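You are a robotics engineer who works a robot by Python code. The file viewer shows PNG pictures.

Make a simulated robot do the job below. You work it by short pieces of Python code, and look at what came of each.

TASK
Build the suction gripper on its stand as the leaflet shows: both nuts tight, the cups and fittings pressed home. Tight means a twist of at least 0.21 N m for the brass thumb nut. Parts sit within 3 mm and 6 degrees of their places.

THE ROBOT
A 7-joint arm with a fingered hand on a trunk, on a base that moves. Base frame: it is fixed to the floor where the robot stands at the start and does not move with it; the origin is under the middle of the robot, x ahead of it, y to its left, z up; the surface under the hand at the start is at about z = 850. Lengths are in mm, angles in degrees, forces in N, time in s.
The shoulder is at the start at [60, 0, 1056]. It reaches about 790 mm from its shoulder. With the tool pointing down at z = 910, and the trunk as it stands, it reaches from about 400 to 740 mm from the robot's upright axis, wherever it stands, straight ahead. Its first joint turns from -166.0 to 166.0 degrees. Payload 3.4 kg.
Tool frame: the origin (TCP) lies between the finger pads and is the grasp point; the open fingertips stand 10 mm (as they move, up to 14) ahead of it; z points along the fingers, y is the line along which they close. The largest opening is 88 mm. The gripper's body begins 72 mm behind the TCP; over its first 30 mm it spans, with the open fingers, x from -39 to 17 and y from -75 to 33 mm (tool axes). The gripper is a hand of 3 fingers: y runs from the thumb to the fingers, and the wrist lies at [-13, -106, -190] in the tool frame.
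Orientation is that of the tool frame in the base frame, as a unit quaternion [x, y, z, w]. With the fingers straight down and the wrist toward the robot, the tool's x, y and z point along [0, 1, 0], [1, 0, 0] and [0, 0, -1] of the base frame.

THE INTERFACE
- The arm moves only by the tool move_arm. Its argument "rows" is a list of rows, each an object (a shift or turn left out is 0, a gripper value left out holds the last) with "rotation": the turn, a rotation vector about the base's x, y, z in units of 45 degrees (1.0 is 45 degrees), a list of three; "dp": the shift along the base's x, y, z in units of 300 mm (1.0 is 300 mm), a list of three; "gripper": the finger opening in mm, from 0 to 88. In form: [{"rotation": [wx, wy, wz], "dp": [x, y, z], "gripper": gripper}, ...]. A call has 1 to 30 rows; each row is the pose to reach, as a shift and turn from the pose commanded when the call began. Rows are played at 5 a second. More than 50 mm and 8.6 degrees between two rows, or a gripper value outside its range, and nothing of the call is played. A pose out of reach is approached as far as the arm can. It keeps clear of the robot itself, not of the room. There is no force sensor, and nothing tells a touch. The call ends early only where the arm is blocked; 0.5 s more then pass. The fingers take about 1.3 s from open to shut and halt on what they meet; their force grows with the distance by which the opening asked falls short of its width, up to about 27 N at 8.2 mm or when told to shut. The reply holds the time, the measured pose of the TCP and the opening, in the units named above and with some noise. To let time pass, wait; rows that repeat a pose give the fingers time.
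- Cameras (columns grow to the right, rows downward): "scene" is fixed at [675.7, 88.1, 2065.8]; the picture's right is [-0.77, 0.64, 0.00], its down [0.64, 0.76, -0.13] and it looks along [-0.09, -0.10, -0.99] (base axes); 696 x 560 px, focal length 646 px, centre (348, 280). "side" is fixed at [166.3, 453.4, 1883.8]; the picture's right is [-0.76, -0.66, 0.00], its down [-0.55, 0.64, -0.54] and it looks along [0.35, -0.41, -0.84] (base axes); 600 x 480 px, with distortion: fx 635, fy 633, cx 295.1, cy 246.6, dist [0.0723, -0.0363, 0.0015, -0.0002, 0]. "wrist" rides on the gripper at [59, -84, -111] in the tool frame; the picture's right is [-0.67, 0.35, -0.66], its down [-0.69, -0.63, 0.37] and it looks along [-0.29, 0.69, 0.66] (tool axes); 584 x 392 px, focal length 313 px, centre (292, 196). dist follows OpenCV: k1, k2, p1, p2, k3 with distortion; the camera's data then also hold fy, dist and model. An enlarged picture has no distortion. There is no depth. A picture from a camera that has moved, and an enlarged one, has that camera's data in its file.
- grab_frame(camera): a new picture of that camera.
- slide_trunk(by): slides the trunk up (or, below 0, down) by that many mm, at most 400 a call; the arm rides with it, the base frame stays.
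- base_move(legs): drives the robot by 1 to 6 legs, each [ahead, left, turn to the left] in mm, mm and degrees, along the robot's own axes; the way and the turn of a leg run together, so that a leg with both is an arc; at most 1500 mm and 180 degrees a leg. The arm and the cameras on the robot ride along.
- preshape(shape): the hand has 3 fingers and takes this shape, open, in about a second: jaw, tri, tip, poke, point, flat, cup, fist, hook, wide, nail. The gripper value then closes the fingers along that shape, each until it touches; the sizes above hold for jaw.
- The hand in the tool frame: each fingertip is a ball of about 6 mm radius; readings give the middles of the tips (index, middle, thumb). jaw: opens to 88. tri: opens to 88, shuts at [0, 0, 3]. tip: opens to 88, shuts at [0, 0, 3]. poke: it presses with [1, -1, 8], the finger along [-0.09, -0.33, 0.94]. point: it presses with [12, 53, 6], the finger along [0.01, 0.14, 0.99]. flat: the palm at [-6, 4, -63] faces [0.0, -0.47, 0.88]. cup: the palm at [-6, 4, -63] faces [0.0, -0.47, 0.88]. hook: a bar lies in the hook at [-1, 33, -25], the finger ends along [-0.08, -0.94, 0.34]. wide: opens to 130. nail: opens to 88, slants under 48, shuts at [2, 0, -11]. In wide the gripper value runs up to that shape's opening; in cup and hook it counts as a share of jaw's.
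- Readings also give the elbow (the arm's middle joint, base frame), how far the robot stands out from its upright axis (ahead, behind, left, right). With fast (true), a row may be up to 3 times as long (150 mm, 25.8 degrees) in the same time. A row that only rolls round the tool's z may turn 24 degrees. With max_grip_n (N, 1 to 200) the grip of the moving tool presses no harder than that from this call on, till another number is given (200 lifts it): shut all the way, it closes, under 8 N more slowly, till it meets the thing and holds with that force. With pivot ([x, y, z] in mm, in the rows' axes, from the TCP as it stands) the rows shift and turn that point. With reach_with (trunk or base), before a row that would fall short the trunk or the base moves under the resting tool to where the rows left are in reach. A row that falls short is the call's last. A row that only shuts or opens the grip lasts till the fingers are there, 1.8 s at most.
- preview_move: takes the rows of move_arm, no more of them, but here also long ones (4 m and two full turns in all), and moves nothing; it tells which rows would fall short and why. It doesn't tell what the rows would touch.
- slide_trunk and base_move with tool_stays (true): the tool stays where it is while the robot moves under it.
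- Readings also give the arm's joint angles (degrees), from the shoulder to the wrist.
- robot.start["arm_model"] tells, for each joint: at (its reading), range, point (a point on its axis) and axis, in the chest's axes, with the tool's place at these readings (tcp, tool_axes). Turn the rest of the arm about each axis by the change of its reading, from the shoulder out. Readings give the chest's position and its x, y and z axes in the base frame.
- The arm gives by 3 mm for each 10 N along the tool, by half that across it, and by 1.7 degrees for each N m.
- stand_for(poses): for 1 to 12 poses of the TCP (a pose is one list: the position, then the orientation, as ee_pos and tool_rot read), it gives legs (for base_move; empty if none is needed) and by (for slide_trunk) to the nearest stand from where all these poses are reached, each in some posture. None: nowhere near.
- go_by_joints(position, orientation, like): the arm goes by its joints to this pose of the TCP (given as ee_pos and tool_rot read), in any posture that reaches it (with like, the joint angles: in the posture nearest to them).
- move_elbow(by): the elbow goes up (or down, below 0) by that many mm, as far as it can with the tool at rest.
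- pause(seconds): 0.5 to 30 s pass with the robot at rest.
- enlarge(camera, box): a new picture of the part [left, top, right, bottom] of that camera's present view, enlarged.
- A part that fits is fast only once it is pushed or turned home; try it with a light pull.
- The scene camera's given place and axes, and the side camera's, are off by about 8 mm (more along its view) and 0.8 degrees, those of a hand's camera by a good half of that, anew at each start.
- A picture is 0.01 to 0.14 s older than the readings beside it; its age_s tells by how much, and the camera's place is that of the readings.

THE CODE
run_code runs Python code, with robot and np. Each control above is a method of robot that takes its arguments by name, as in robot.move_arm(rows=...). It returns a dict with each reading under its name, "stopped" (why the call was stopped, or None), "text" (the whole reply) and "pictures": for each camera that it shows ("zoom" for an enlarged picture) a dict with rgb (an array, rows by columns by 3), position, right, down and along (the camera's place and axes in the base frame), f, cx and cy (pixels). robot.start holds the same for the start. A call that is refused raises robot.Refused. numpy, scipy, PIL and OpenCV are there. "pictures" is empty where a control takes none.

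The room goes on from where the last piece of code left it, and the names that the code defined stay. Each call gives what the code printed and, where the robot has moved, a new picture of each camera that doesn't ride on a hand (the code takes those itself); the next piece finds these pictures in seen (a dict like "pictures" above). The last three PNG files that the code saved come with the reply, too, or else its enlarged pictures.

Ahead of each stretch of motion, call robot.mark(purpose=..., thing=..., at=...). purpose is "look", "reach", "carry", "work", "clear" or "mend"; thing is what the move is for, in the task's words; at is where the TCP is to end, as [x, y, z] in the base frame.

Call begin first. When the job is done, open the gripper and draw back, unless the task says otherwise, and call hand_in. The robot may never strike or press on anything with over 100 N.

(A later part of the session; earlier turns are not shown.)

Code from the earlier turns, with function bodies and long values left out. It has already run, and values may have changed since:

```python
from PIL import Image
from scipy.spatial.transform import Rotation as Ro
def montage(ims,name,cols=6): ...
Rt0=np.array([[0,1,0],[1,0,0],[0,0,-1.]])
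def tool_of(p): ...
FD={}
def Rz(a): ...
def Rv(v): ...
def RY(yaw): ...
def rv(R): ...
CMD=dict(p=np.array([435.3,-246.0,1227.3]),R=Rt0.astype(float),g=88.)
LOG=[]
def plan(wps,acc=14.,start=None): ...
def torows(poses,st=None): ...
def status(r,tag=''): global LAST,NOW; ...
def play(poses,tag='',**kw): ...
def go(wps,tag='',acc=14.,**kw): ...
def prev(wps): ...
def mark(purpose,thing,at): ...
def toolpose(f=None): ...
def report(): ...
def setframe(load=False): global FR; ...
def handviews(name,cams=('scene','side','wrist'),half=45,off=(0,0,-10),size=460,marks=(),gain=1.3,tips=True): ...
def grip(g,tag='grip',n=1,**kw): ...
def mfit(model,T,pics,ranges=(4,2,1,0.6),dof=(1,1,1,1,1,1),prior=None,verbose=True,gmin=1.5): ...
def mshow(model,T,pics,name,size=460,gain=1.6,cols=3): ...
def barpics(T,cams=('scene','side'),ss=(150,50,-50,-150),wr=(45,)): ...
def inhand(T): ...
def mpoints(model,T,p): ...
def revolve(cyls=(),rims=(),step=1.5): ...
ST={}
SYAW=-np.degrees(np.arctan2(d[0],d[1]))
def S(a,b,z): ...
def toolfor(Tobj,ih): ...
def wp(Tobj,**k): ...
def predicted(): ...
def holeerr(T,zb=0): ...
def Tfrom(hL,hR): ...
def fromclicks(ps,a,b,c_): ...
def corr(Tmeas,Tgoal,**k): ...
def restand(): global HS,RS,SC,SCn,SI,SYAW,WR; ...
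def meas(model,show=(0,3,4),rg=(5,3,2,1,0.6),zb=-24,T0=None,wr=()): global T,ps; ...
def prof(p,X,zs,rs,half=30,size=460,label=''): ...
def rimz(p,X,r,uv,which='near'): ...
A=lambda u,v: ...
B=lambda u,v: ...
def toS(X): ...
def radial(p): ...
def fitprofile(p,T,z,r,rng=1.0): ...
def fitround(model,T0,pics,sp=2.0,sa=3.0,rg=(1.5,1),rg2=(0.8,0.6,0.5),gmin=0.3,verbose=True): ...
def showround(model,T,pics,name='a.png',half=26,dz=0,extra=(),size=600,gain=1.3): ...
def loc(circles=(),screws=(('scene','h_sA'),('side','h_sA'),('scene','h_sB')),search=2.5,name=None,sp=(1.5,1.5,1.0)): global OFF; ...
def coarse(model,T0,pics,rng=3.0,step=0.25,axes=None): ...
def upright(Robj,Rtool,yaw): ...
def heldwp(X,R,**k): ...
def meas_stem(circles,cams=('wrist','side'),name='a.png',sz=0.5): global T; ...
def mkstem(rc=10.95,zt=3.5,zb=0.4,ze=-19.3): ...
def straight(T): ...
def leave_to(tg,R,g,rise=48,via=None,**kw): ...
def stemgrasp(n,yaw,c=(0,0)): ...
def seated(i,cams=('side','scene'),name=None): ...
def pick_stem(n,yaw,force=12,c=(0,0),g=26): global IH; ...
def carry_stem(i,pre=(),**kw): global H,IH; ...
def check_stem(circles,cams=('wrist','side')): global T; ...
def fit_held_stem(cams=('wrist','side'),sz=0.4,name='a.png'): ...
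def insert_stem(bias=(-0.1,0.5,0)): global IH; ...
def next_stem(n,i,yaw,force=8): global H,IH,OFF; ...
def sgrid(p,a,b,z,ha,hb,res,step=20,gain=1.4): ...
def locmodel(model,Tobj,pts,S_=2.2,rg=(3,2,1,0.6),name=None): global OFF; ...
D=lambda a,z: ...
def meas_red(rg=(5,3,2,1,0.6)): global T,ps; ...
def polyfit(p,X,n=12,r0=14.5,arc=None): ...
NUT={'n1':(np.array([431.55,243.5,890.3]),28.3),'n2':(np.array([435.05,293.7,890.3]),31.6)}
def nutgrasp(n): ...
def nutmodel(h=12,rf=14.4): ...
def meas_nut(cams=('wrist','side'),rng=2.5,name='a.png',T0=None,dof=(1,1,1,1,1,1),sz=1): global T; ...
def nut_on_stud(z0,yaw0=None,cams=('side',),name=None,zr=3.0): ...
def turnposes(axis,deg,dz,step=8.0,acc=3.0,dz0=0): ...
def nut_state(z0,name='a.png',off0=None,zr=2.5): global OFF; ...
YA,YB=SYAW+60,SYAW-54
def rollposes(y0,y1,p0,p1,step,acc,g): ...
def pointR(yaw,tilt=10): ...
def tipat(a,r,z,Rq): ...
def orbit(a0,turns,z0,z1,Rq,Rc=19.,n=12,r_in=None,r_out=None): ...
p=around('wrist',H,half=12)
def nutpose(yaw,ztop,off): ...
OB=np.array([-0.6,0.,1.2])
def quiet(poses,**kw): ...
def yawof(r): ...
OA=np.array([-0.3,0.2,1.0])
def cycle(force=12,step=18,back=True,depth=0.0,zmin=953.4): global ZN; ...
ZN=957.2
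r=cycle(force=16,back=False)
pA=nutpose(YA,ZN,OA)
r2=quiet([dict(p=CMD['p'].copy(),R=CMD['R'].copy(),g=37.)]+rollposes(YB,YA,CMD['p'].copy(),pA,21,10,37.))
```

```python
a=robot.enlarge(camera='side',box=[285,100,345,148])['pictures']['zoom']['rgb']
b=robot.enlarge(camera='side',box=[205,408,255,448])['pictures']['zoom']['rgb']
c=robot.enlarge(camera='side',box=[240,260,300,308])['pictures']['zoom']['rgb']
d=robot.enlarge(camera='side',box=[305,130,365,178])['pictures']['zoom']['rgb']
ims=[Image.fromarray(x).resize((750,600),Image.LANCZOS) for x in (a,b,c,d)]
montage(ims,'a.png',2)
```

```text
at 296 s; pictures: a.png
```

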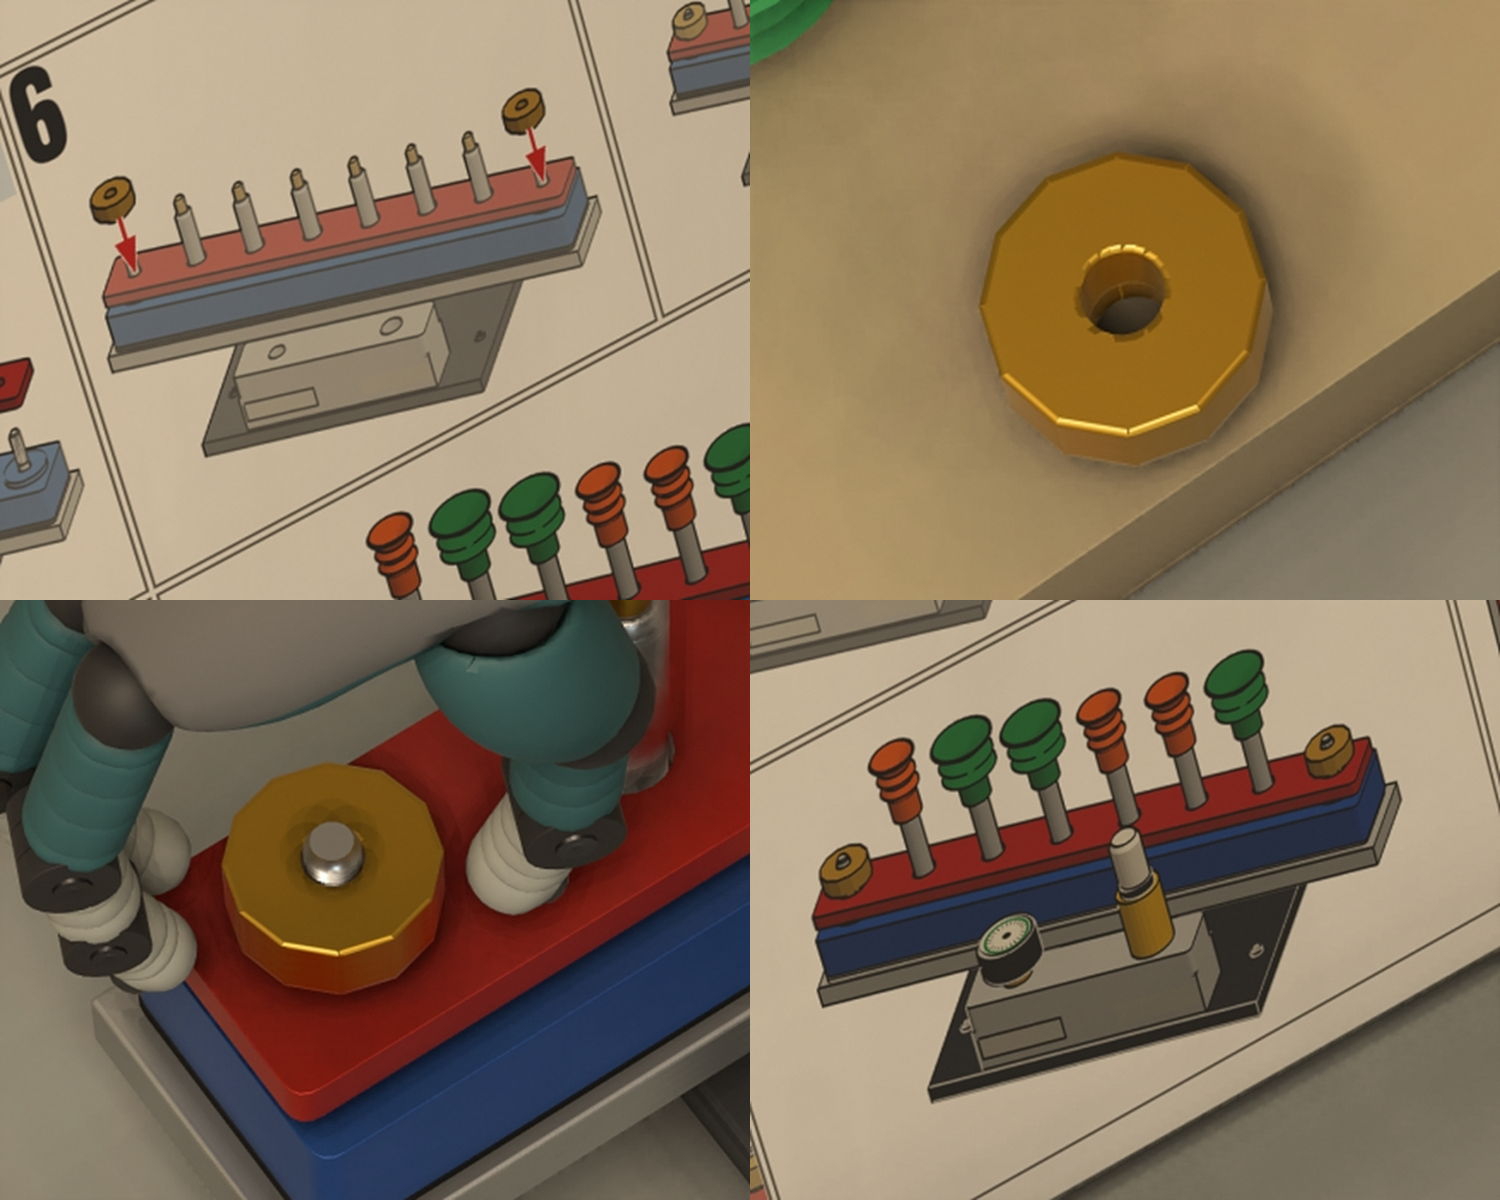

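```python
def yawerr(n=5):
    v=[]
    for k in range(n):
        p=dict(robot.grab_frame(camera='wrist')['pictures']['wrist']); p['cam']='wrist'; t,R=tool_of(p); v.append(rv(R@CMD['R'].T))
    return np.mean(v,0),np.std(v,0)
print('free',yawerr())
ZN=957.2
mark('work','brass thumb nut (tighten on the left stud)',CMD['p'])
r=grip(0,'close',max_grip_n=22); print('closed',yawerr())
Y=YA
r=play(rollposes(Y,Y-14,CMD['p'].copy(),CMD['p'].copy(),4,3,0.),'twist'); Y-=14
print('twist',yawerr()); z,y=nut_state(ZN,name='a.png',zr=0.6)
```

```text
free (array([-0.02, -0.05,  0.08]), array([0., 0., 0.]))
close t 297.5 stop None | tool [544.71  85.7  954.9 ] ee-tool [-1.41  0.1  -1.8 ] tool-cmd [ 1.04 -2.36  0.87] [-0.06  0.05 -0.  ] | w 22.2 [[8.1, 16.1, 3.7], [-8.0, 14.6, 3.2], [0.4, -18.1, 1.9]] | q [-3.7, -4.4, -10.4, 114.2, 36.4, 52.2, -71.3] chest [105.1, 40.9, 955.4]
    ["joints allow a turn about the tool's z of: [180.0, -110.0]"]
closed (array([-0.06,  0.05, -0.  ]), array([0., 0., 0.]))
twist t 298.9 stop None | tool [543.15  87.08 954.42] ee-tool [-0.25 -0.78 -1.02] tool-cmd [-0.52 -0.98  0.39] [0.02 0.05 0.15] | w 18.9 [[8.2, 13.7, 2.4], [-7.1, 15.4, 3.0], [-3.9, -17.9, 2.5]] | q [-3.3, -8.9, -6.9, 118.7, 29.9, 43.0, -53.5] chest [104.9, 41.2, 955.4]
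    ["joints allow a turn about the tool's z of: [170.0, -120.0]"]
twist (array([0.02, 0.05, 0.15]), array([0., 0., 0.]))
loc off [-0.61  0.32  0.08] n 2 res [0.02, 0.18] sd [0.27 0.1  0.3 ]
nut top 957.01 gap 4.29 turn 0.7 [0.06 0.03] | tool yaw [32.43  0.04  0.03] nut in tool [-0.92 -0.36 -2.91]
at 299 s; pictures: scene, side, b.png, a.png
```

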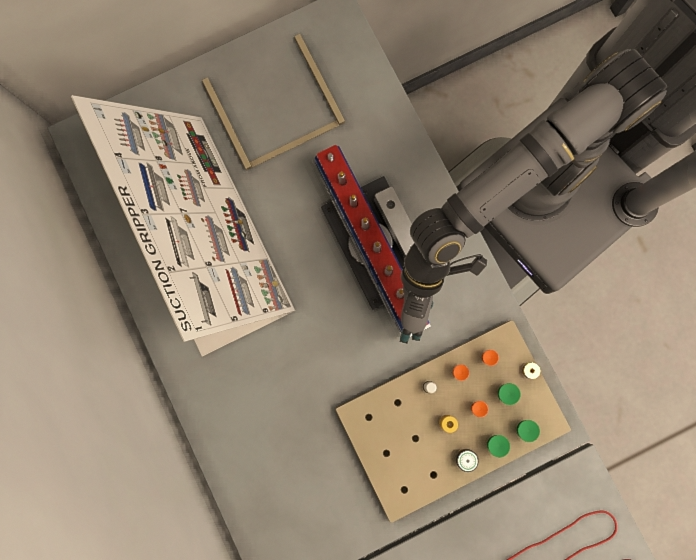

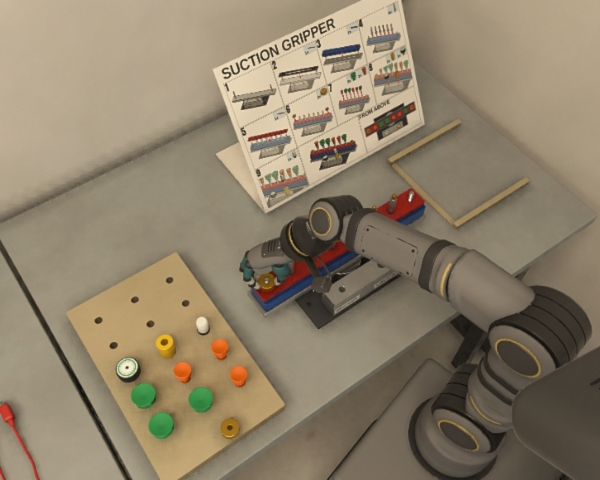

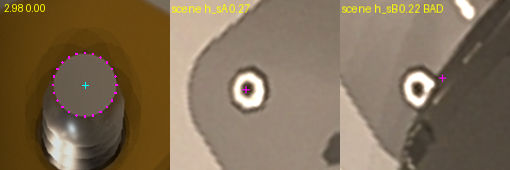

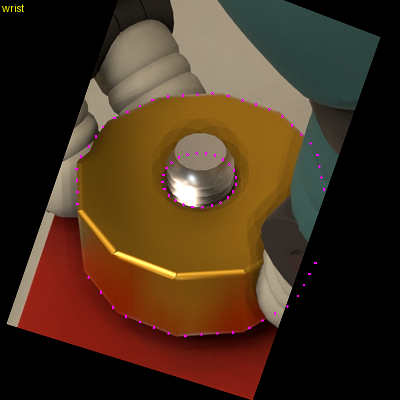

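```python
for k in range(2):
    r=play(rollposes(Y,Y-11,CMD['p'].copy(),CMD['p'].copy(),4,3,0.),'twist'); Y-=11
    z,y=nut_state(ZN,name='a.png',zr=0.6)
    if rv(NOW['R']@CMD['R'].T)[2]>0.6 or np.linalg.norm((NOW['p']-CMD['p']-[0,-1.3,0])[:2])>3.5: break
handviews('c.png',half=40,off=(0,0,-5),size=520)
```

```text
twist t 300.2 stop None | tool [544.75  87.23 954.84] ee-tool [-1.25 -1.63 -1.24] tool-cmd [ 1.08 -0.83  0.81] [-0.02 -0.02  0.56] | w 18.0 [[8.2, 13.7, 2.4], [-7.1, 15.4, 3.0], [-5.0, -17.1, 1.7]] | q [-1.4, -11.5, -2.2, 121.3, 21.7, 37.3, -36.2] chest [105.2, 40.8, 955.4]
    ["joints allow a turn about the tool's z of: [160.0, -130.0]"]
loc off [-0.14 -0.37  0.37] n 3 res [0.04, 0.14, 2.19] sd [0.23 0.11 0.28]
nut top 957.06 gap 4.34 turn 29.9 [0.03 0.04] | tool yaw [21.84 -0.03 -0.01] nut in tool [-0.16 -0.36 -2.67]
twist t 301.5 stop None | tool [544.36  84.63 954.07] ee-tool [1.44 0.37 1.03] tool-cmd [ 0.68 -3.44  0.04] [ 0.11 -0.03  0.85] | w 17.4 [[6.8, 14.9, 3.0], [-7.6, 15.0, 2.9], [-5.7, -18.3, 1.2]] | q [2.5, -13.1, 4.3, 122.7, 11.8, 34.1, -16.6] chest [105.0, 39.7, 954.6]
    ["joints allow a turn about the tool's z of: [150.0, -150.0]"]
loc off [ 0.82 -1.35  0.66] n 3 res [0.06, 0.34, 0.33] sd [0.18 0.12 0.24]
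nut top 957.06 gap 4.34 turn 29.4 [ 0.01 -0.01] | tool yaw [11.13  0.1  -0.05] nut in tool [ 0.93 -1.09 -2.37]
at 302 s; pictures: scene, side, b.png, a.png, c.png
```

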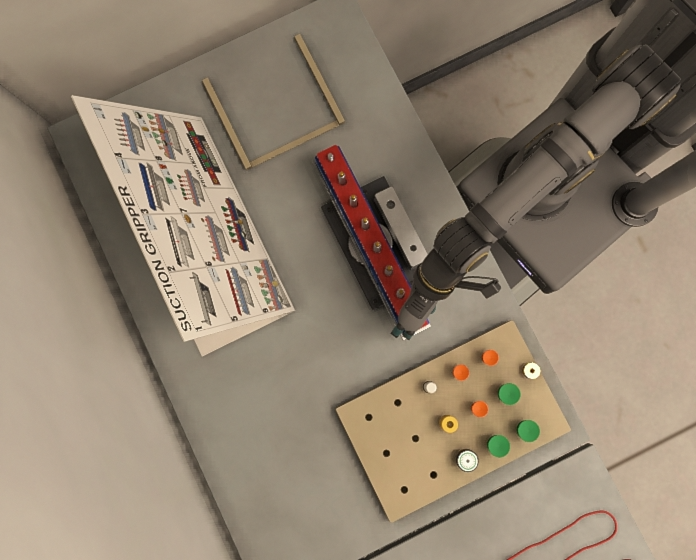

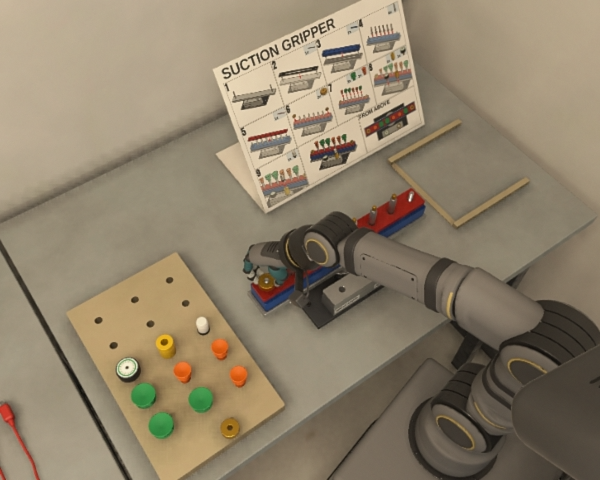

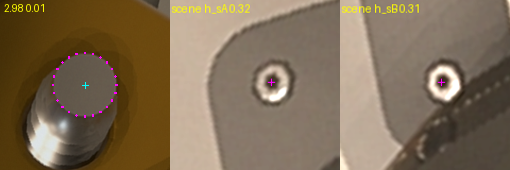

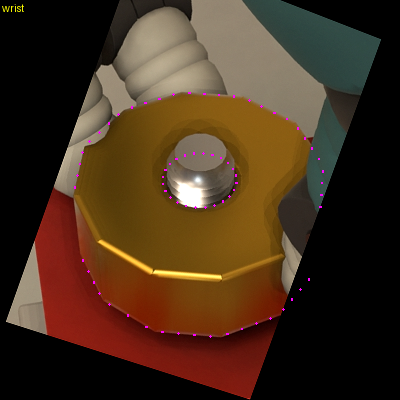

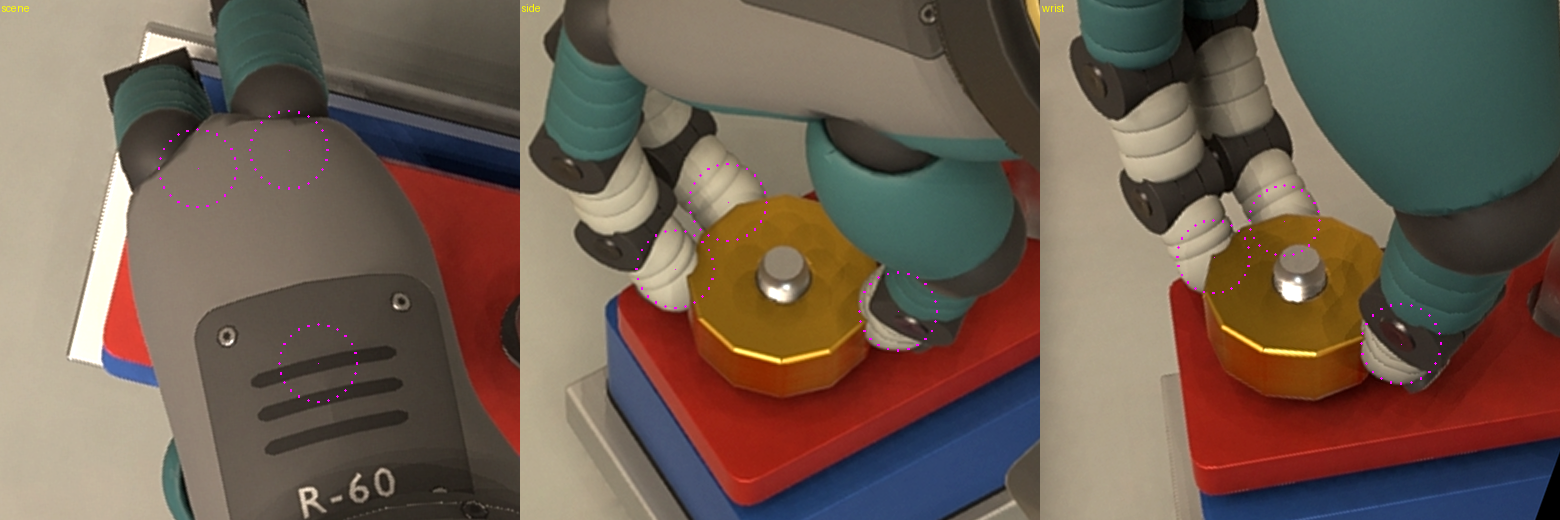

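```python
for yaw in (61.6,-28.4):
    NUT['n2']=(NUT['n2'][0],yaw); tg,R=nutgrasp('n2')
    print(yaw,tg)
    prev([dict(p=CMD['p']+[0,0,25],R=CMD['R'],g=42),dict(p=tg+[0,0,45],R=R,g=42),dict(p=tg,R=R,g=42)])
```

```text
61.6 [435.43 294.4  888.5 ]
13 rows; every row is in reach
-28.4 [435.75 293.32 888.5 ]
12 rows; every row is in reach
at 302 s; pictures: scene, side
```

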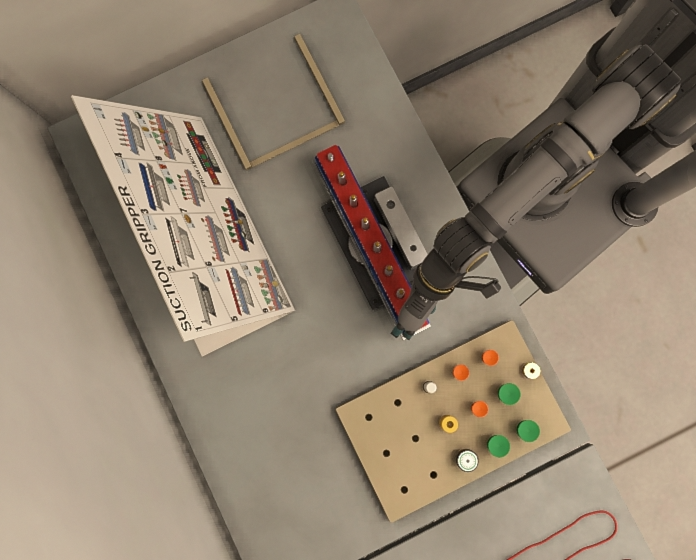

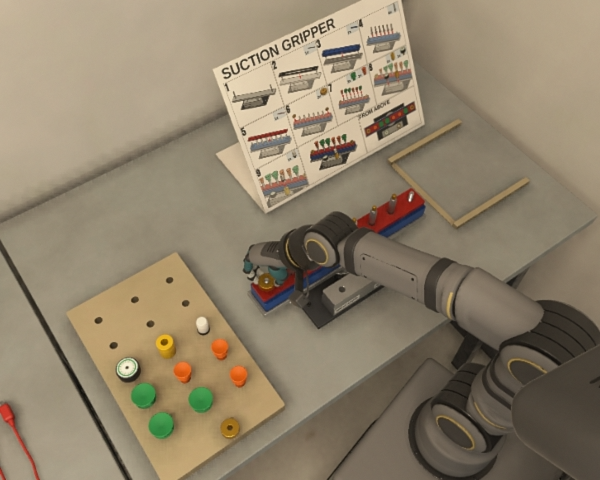

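```python
NUT['n2']=(NUT['n2'][0],61.6); tg,R=nutgrasp('n2'); tg=tg+[0,0,-0.5]
mark('clear','brass thumb nut (left)',CMD['p']+[0,0,25])
r=grip(42,'open')
OFF=np.array([-0.3,0.,1.0])
mark('reach','second brass thumb nut',tg)
r=go([dict(p=CMD['p']+[0,0,32],R=CMD['R'],g=42,v=20,r=14),dict(p=tg+[0,0,62]-OFF,R=R,g=42,v=42,r=28),dict(p=tg+[0,0,14]-OFF,R=R,g=42,v=20,r=4),dict(p=tg-OFF,R=R,g=42,v=6)],'to n2')
X=NUT['n2'][0]
ims=loc([(X+[0,0,-0.25],4.35)],name='b.png')
t,Rt=toolpose(); print('tool-tg',t-tg)
handviews('c.png',half=50,off=(0,0,-10),size=520)
```

```text
open t 303.0 stop None | tool [544.75  87.11 955.71] ee-tool [-0.45 -0.91 -0.01] tool-cmd [ 1.07 -0.95  1.69] [ 0.18  0.15 -0.04] | w 41.6 [[8.1, 25.8, 3.4], [-6.5, 26.5, 3.4], [0.0, -27.7, 2.1]] | q [2.9, -13.2, 5.1, 122.6, 10.8, 34.3, -14.6] chest [104.8, 40.0, 955.0]
    ["joints allow a turn about the tool's z of: [150.0, -150.0]"]
to n2 t 306.7 stop None | tool [435.76 292.38 887.79] ee-tool [ 1.64  1.12 -0.39] tool-cmd [ 0.03 -2.02  0.79] [-0.24 -0.11  0.26] | w 41.4 [[8.1, 25.8, 3.4], [-6.5, 26.5, 3.4], [-0.6, -28.2, 3.4]] | q [-22.1, -7.7, 10.7, 130.5, 39.4, 29.3, -58.7] chest [104.8, 40.2, 955.4]
    ["joints allow a turn about the tool's z of: [10.0, -180.0]"]
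loc off [-0.67  0.25  0.93] n 2 res [0.03, 0.27] sd [0.31 0.16 0.39]
tool-tg [-0.37  0.25 -0.07]
at 307 s; pictures: scene, side, b.png, c.png
```

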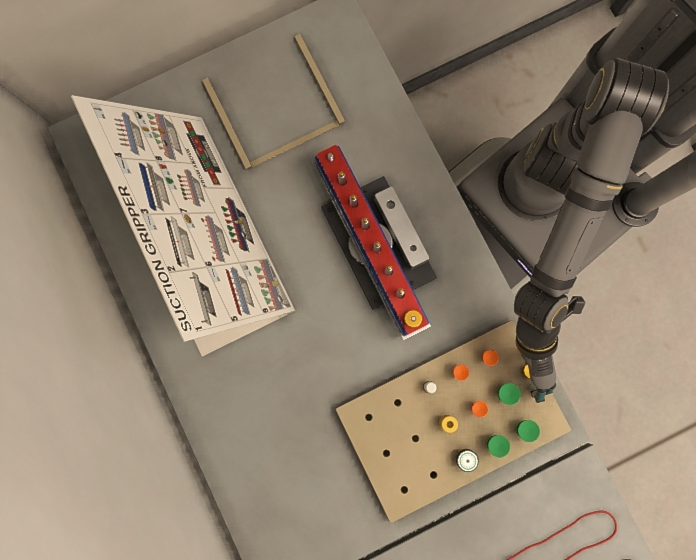

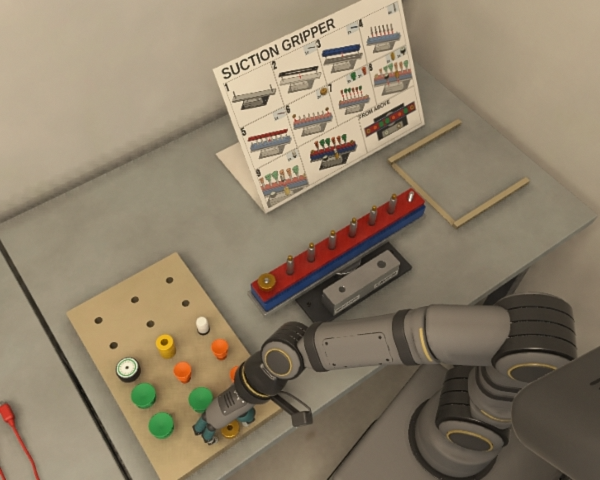

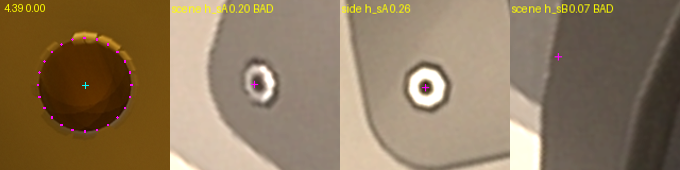

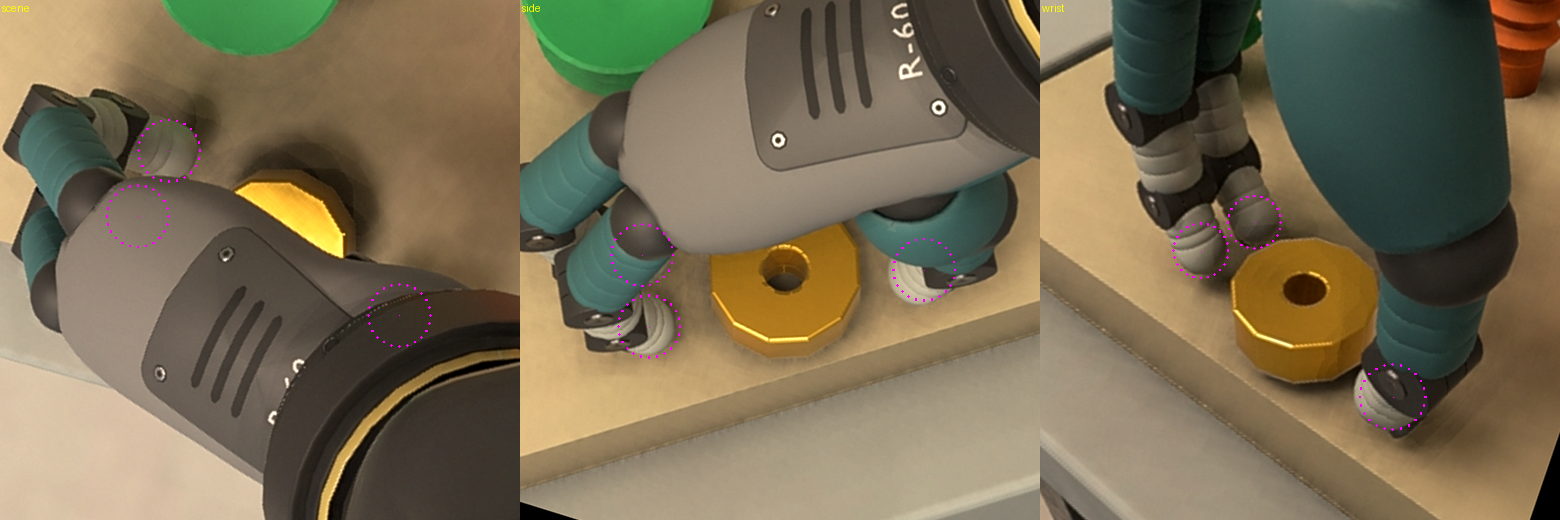

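```python
r=grip(0,'close',max_grip_n=14)
setframe(); FD[FR][:3]=OFF
H=ST['tR'].copy()
T=(NUT['n2'][0].copy(),Rz(31.6))
meas_nut(T0=T,rng=1.5); IH=inhand(T); print(T[0])
```

```text
close t 308.3 stop None | tool [436.   292.67 887.71] ee-tool [ 1.6   1.13 -0.41] tool-cmd [ 0.27 -1.74  0.71] [-0.23 -0.12  0.24] | w 21.0 [[7.1, 15.5, 2.6], [-8.2, 16.7, 3.0], [0.1, -17.4, 1.7]] | q [-22.1, -7.6, 10.8, 130.5, 39.4, 29.2, -58.7] chest [104.8, 40.2, 955.4]
    ["joints allow a turn about the tool's z of: [10.0, -180.0]"]
  fit [('wrist', 63, 60), ('side', 52, 50)] t [436.85 294.99 890.4 ] yaw,rx,ry [29.44 -0.54  1.22] sd [0.04 0.03 0.06 0.31 0.26 0.63]
in hand [-1.43  1.14 -2.46] [-0.01  0.02 -1.  ] | bottom-stud [-30.55 518.6  -83.09] tilt [0.8  1.07]
[436.85 294.99 890.4 ]
at 308 s; pictures: scene, side, a.png
```

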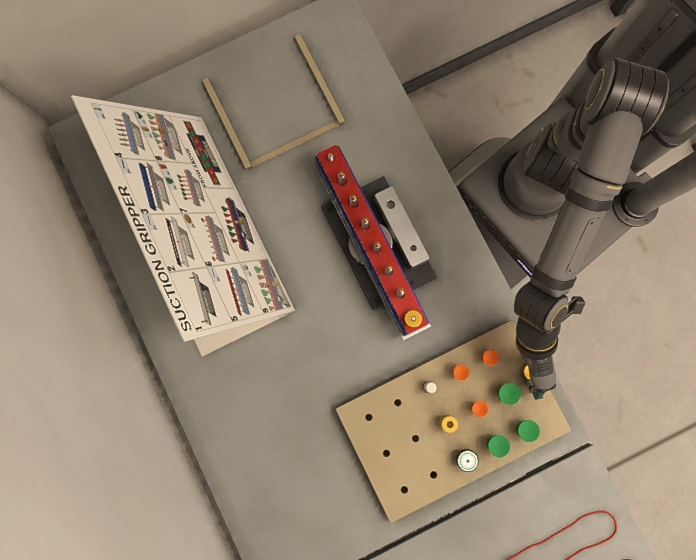

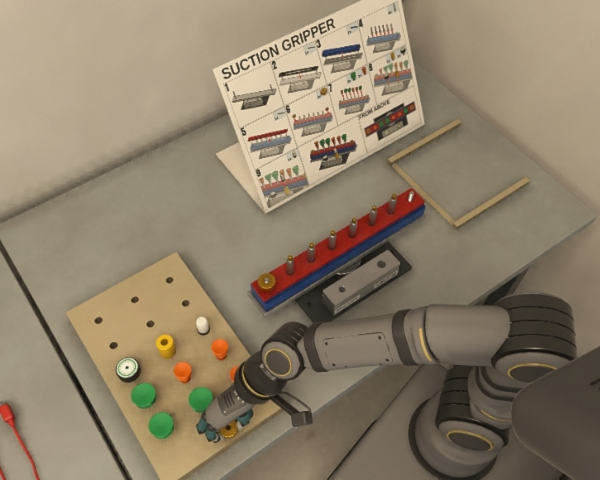

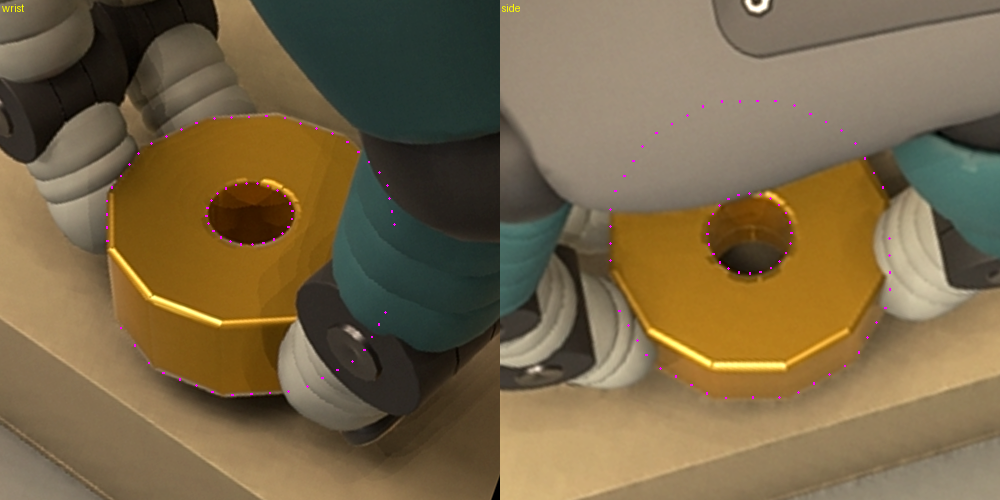

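```python
YA=SYAW+58; YB=SYAW-62
Rg=upright(T[1],toolpose()[1],YA); Rg=RY(YA)
OFF=np.array([-0.3,0.,1.0])
w1=dict(p=CMD['p']+[0,0,60],R=CMD['R'],g=0,v=22,r=30)
w2=heldwp([440,150,1012],RY(57),g=0,v=42,r=60)
w3=heldwp([H[0],H[1],1022],Rg,g=0,v=42,r=16)
w4=heldwp([H[0],H[1],H[2]+16.3+6],Rg,g=0,v=10)
prev([w1,w2,w3,w4])
mark('carry','second brass thumb nut (onto the right stud)',w4['p']+[0,0,-21])
r=go([w1,w2,w3,w4],'carry')
ims=loc([],name='b.png',search=3,sp=(2,2,1.5))
meas_nut(); print('hub bottom - stud',T[0]+T[1]@[0,0,-16.3]-H)
handviews('c.png',half=60,off=(0,0,0),size=520)
```

```text
22 rows; every row is in reach
carry t 313.2 stop None | tool [ 465.56 -224.76  981.08] ee-tool [ 0.34 -0.94  0.52] tool-cmd [-0.17 -1.15  0.75] [-0.02  0.18  0.11] | w 19.7 [[7.7, 15.0, 3.0], [-7.2, 15.9, 3.2], [0.1, -17.4, 1.7]] | q [17.1, 23.4, -51.0, 83.8, 52.0, 96.4, -113.4] chest [105.0, 39.5, 955.4]
    ["joints allow a turn about the tool's z of: [220.0, -40.0]"]
loc off [ 0.41 -0.38  0.92] n 3 res [0.05, 0.01, 0.03] sd [0.18 0.29 0.52]
  fit [('wrist', 61, 57), ('side', 66, 60)] t [ 467.43 -225.    984.3 ] yaw,rx,ry [12.66  1.02  2.81] sd [0.03 0.03 0.04 0.26 0.24 0.62]
in hand [-1.62  0.21 -3.06] [-0.04  0.03 -1.  ] | bottom-stud [-0.42 -1.09 10.83] tilt [ 2.96 -0.38]
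hub bottom - stud [-0.65 -1.06  6.53]
at 313 s; pictures: scene, side, b.png, a.png, c.png
```

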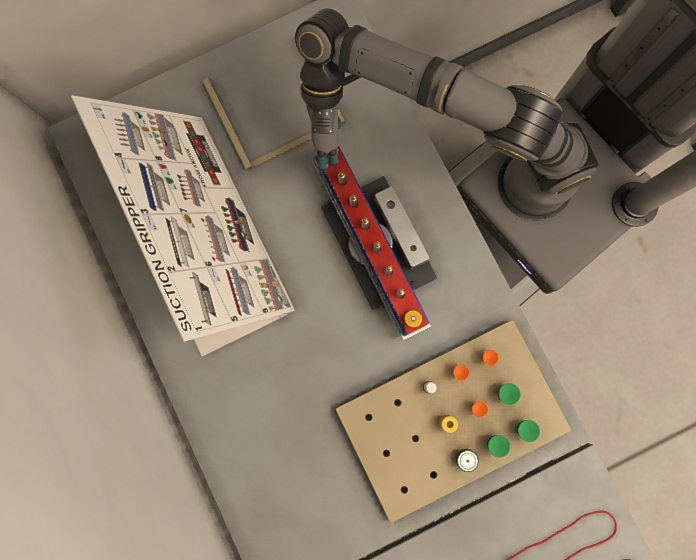

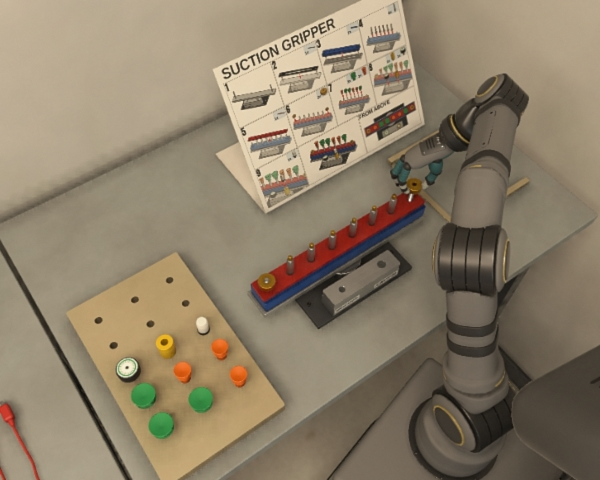

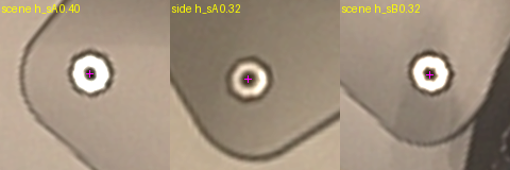

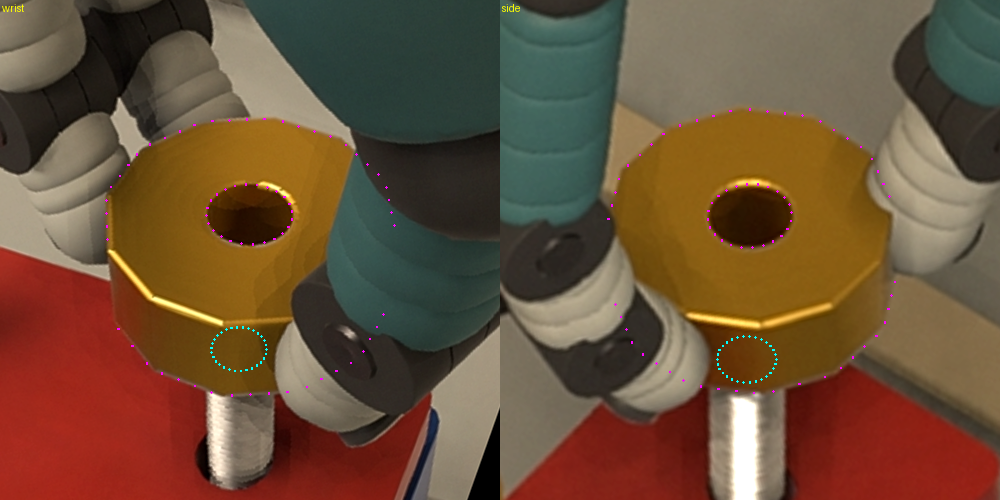

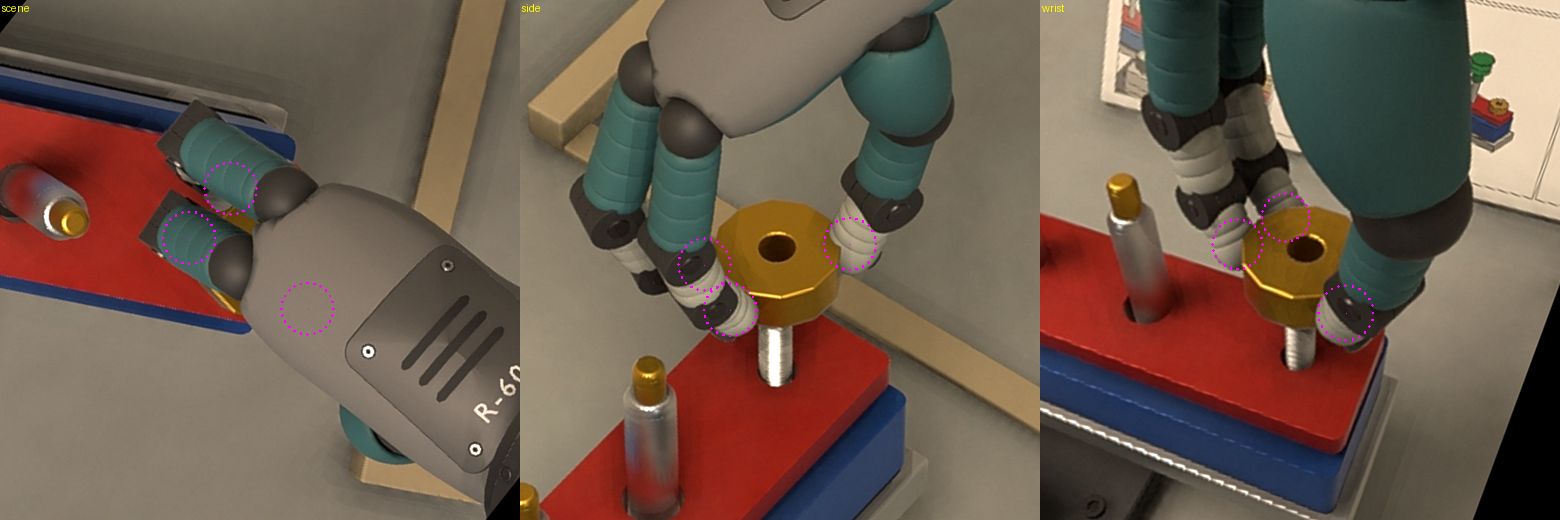

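```python
Rm=Rv(0.6*rv(T[1]@straight(T).T))@straight(T)   # believe 60 % of the measured tilt
Tm=(T[0],Rm)
Rs=straight(Tm)
w1=corr(Tm,(np.array([H[0],H[1],H[2]+16.3+3.0]),Rs),g=0,v=3,r=1)
w2=corr(Tm,(np.array([H[0],H[1],964.5]),Rs),g=0,v=3.0)
print(w1['p']-CMD['p'],rv(w1['R']@CMD['R'].T))
IH=inhand(Tm)
r=go([w1,w2],'onto stud')
ims=loc([],name='b.png',search=3,sp=(2,2,1.5))
meas_nut(); print(T[0]-H)
```

```text
[-0.07  1.15 -3.57] [-0.23 -1.78  0.  ]
onto stud t 315.4 stop None | tool [ 413.85 -288.52  936.68] ee-tool [51.55 65.82 25.82] tool-cmd [-51.8  -66.07 -23.79] [  61.3    -3.77 -118.08] | w 19.7 [[7.7, 15.0, 3.0], [-7.2, 15.9, 3.2], [0.1, -17.4, 1.7]] | q [16.8, 22.6, -50.4, 88.7, 52.7, 92.6, -117.1] chest [105.0, 39.5, 955.4]
    ["joints allow a turn about the tool's z of: [230.0, -50.0]"]
loc off [ 0.41 -0.38  0.92] n 0 res [] sd [2.  2.  1.5]
  fit [('side', 41, 28)] t [ 462.28 -225.85  961.97] yaw,rx,ry [-126.09   33.02   39.45] sd [0.98 0.08 0.61 0.48 0.39 1.13]
in hand [-2.16  2.06 -3.85] [-0.02 -0.01 -1.  ] | bottom-stud [ 3.61  1.17 -7.28] tilt [-40.93 -15.22]
[-4.96 -2.02  0.49]
at 315 s; pictures: scene, side, b.png, a.png
```

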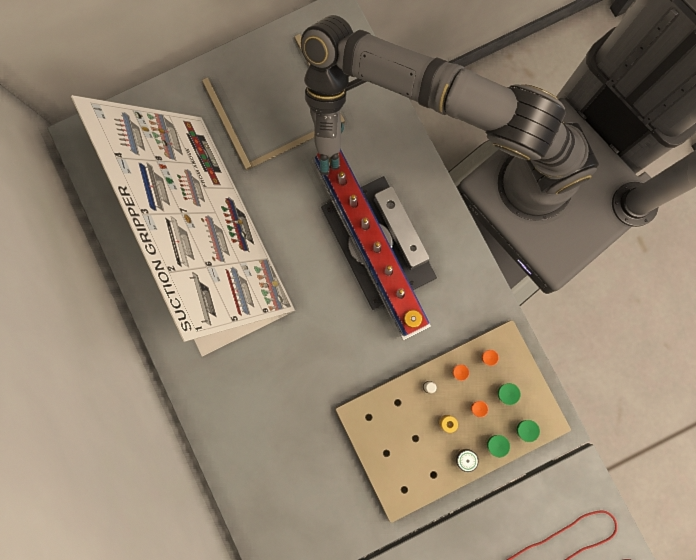

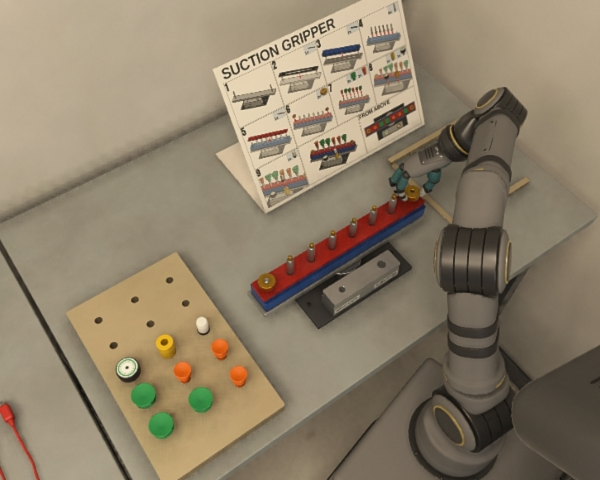

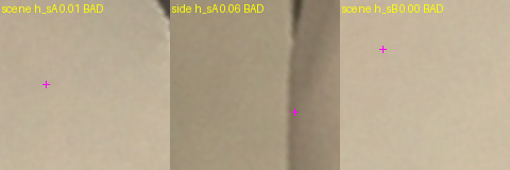

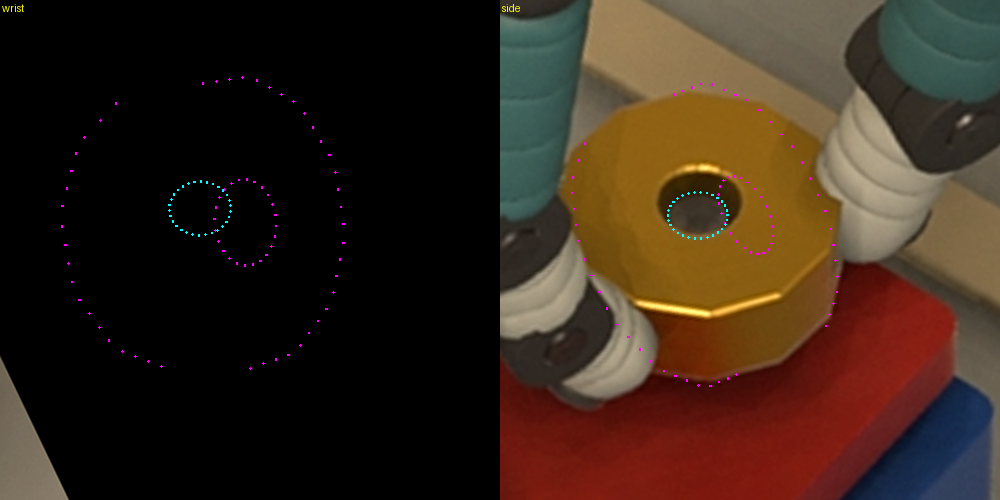

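```python
import types,builtins
def names(co):
    s=set()
    import dis
    for i in dis.get_instructions(co):
        if i.opname=='LOAD_GLOBAL': s.add(i.argval)
    for c in co.co_consts:
        if isinstance(c,types.CodeType): s|=names(c)
    return s
used={}
for k,f in list(globals().items()):
    if isinstance(f,types.FunctionType) and f.__globals__ is globals():
        for n in names(f.__code__):
            if n in globals() and not isinstance(globals()[n],(types.FunctionType,types.ModuleType,type)): used.setdefault(n,[]).append(k)
print({k:v[:4] for k,v in used.items()})
```

```text
{'robot': ['zoom', 'hires', 'around', 'status'], 'BASE': ['hires', 'und', 'addobs', 'around'], 'SZ': ['hires', 'around', 'box_for'], 'H0': ['hp', 'restand'], 'Rm': ['tool_of', 'addobs', 'wcal'], 'tm': ['tool_of', 'addobs', 'wcal'], 'OBS': ['addobs', 'solve', '_solve', '_solve2'], 'FRAMES': ['addobs', 'setframe', 'toolpose', '_solve'], 'FSIG': ['solve', 'setframe'], 'DEL': ['cal', '_solve', '_solve2'], 'Rt0': ['RY', 'meas', 'meas_red', 'nut_state'], 'AM': ['fk'], 'RNG': ['ik'], 'CMD': ['plan', 'torows', 'status', 'play'], 'LOG': ['status', 'setframe', 'next_stem', 'nut_state'], 'NOW': ['handviews'], 'FR': ['setframe', 'toolpose', 'wcal', 'sobs'], 'FD': ['setframe', 'toolpose', '_solve', '_solve2'], 'FINFO': ['setframe', 'report'], 'RAD': ['wobs', 'loc'], 'PTS': ['wobs', 'sobs', '_solve', '_solve2'], 'HPRIOR': ['_solve', '_solve2'], 'LEVEL': ['_solve', '_solve2'], 'SCn': ['S', 'restand', 'toS'], 'RS': ['S', 'holeerr', 'toS', 'carry_stem'], 'IH': ['wp', 'predicted', 'heldwp'], 'HS': ['holeerr', 'restand'], 'ST': ['holeerr', 'restand'], 'SYAW': ['restand', 'carry_stem', 'next_stem'], 'WR': ['restand'], 'SC': ['restand'], 'SI': ['restand'], 'T': ['meas', 'meas_stem', 'check_stem', 'insert_stem'],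 'SS': ['meas'], 'ps': ['meas', 'meas_red'], 'GZ': ['stemgrasp'], 'STP': ['stemgrasp'], 'OFF': ['loc', 'heldwp', 'pick_stem', 'next_stem'], 'H': ['meas_stem', 'check_stem', 'carry_stem', 'insert_stem'], 'SEATED': ['seated'], 'LAST': ['next_stem'], 'CR': ['_fh'], 'p0': ['D'], 'RM': ['meas_red'], 'NUT': ['nutgrasp'], 'NM': ['meas_nut'], 'NM2': ['nut_on_stud'], 'TRD': ['nut_state'], 'PT': ['tipat'], 'OB': ['cycle'], 'YB': ['cycle'], 'YA': ['cycle'], 'OA': ['cycle'], 'ZN': ['cycle']}
at 315 s; pictures: none, as the robot has not moved
```

```python
Rm=toolpose(p['frame'])[1].T@np.stack([p['nom']['right'],p['nom']['down'],p['nom']['along']],1)
print(Rm.T, np.linalg.det(Rm)); RM_KEEP=Rm.copy()
LOG.pop(); status(LAST,'now')
OFF=np.array([0.41,-0.38,0.92])
ims=loc([],name='b.png',search=3,sp=(2,2,1.5))
meas_nut(); print(T[0]-H)
```

```text
[[-0.67  0.35 -0.66]
 [-0.69 -0.63  0.37]
 [-0.28  0.69  0.66]] 1.0000000000000002
now t 315.4 stop None | tool [ 466.26 -223.17  961.78] ee-tool [-0.86  0.47  0.72] tool-cmd [ 0.61 -0.72  1.3 ] [-0.05  0.02  0.09] | w 19.7 [[7.7, 15.0, 3.0], [-7.2, 15.9, 3.2], [0.1, -17.4, 1.7]] | q [16.8, 22.6, -50.4, 88.7, 52.7, 92.6, -117.1] chest [105.0, 39.5, 955.4]
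    ["joints allow a turn about the tool's z of: [230.0, -50.0]"]
loc off [ 0.21 -0.16  1.03] n 3 res [0.04, 0.03, 0.04] sd [0.18 0.29 0.53]
  fit [('wrist', 62, 59), ('side', 66, 64)] t [ 467.01 -223.62  964.52] yaw,rx,ry [12.48  0.32  0.67] sd [0.03 0.03 0.04 0.27 0.23 0.54]
in hand [-1.59  0.17 -2.97] [-0.04  0.03 -1.  ] | bottom-stud [-0.38  0.25 -8.96] tilt [ 0.72 -0.16]
[-0.23  0.21  3.04]
at 315 s; pictures: b.png, a.png
```

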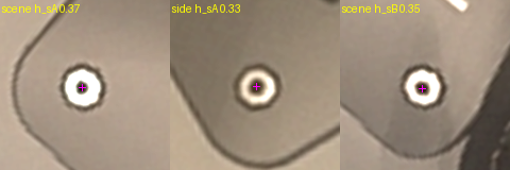

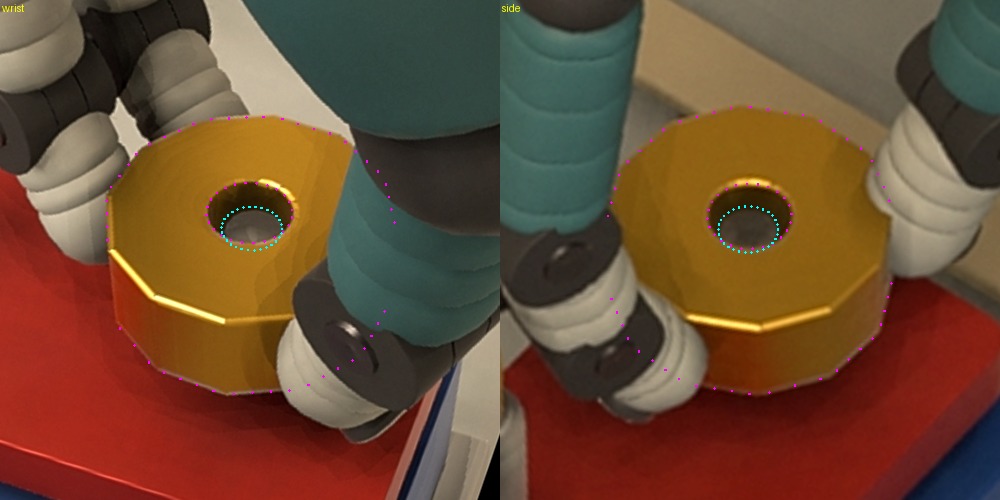

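```python
OA=np.array([0.2,-0.2,1.0]); OB=np.array([-0.3,0.,1.0])
def hp_(yaw,ztop,off): return np.array([H[0],H[1],ztop])-RY(yaw)@np.array([-1.5,0.2,-3.0])-off
mark('work','second brass thumb nut (screw down on the right stud)',nutpose(YB,957.1,OB))
q1=hp_(YA,961.0,OA); q2=hp_(YB,960.6,OB)
poses=plan([dict(p=q1,R=RY(YA),g=0,v=2.0)])
r=play(poses,'on thread')
ims=loc([(H,3.0)],name='b.png',search=3,sp=(2,2,1.5)); meas_nut(); print(T[0]-H)
if T[0][2]<963.2:
    r=play(rollposes(YA,YB,q1,q2,14,6,0.),'stroke 1')
    z,y=nut_state(961.9,name='c.png',zr=1.2)
```

```text
on thread t 316.8 stop None | tool [ 465.92 -223.1   959.8 ] ee-tool [ 0.88 -1.8  -0.1 ] tool-cmd [ 0.07 -0.41  2.8 ] [ 0.16 -0.37  0.11] | w 20.1 [[7.7, 15.0, 3.0], [-6.8, 15.6, 3.0], [-0.2, -17.8, 1.4]] | q [17.2, 23.9, -50.2, 87.5, 52.6, 93.4, -116.3] chest [104.8, 39.8, 955.5]
    ["joints allow a turn about the tool's z of: [230.0, -50.0]"]
loc off [0.52 0.01 1.89] n 4 res [0.08, 0.22, 0.32, 0.23] sd [0.15 0.09 0.19]
  fit [('wrist', 62, 55), ('side', 66, 65)] t [ 467.26 -223.7   962.34] yaw,rx,ry [12.59  1.25  1.05] sd [0.03 0.03 0.04 0.27 0.25 0.55]
in hand [-1.36 -0.04 -3.45] [-0.03  0.01 -1.  ] | bottom-stud [ -0.24   0.34 -11.14] tilt [ 1.3  -0.99]
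[0.03 0.13 0.86]
stroke 1 t 319.5 stop None | tool [ 470.25 -224.3   958.07] ee-tool [-1.45 -2.2  -0.07] tool-cmd [ 1.31 -1.03  1.47] [ 0.04 -0.41  0.37] | w 20.5 [[7.5, 13.8, 3.2], [-7.8, 16.5, 1.4], [-0.6, -17.6, 2.1]] | q [18.1, -6.0, -13.2, 115.1, -36.1, 47.9, 63.3] chest [104.7, 39.8, 955.4]
    ["joints allow a turn about the tool's z of: [110.0, -170.0]"]
loc off [0.58 0.2  2.43] n 2 res [0.01, 0.12] sd [0.2  0.44 0.55]
nut top 962.25 gap 9.53 turn 13.0 [0.13 0.15] | tool yaw [-75.35   0.41  -0.06] nut in tool [-2.38  0.16 -3.24]
at 319 s; pictures: scene, side, a.png, b.png, c.png
```

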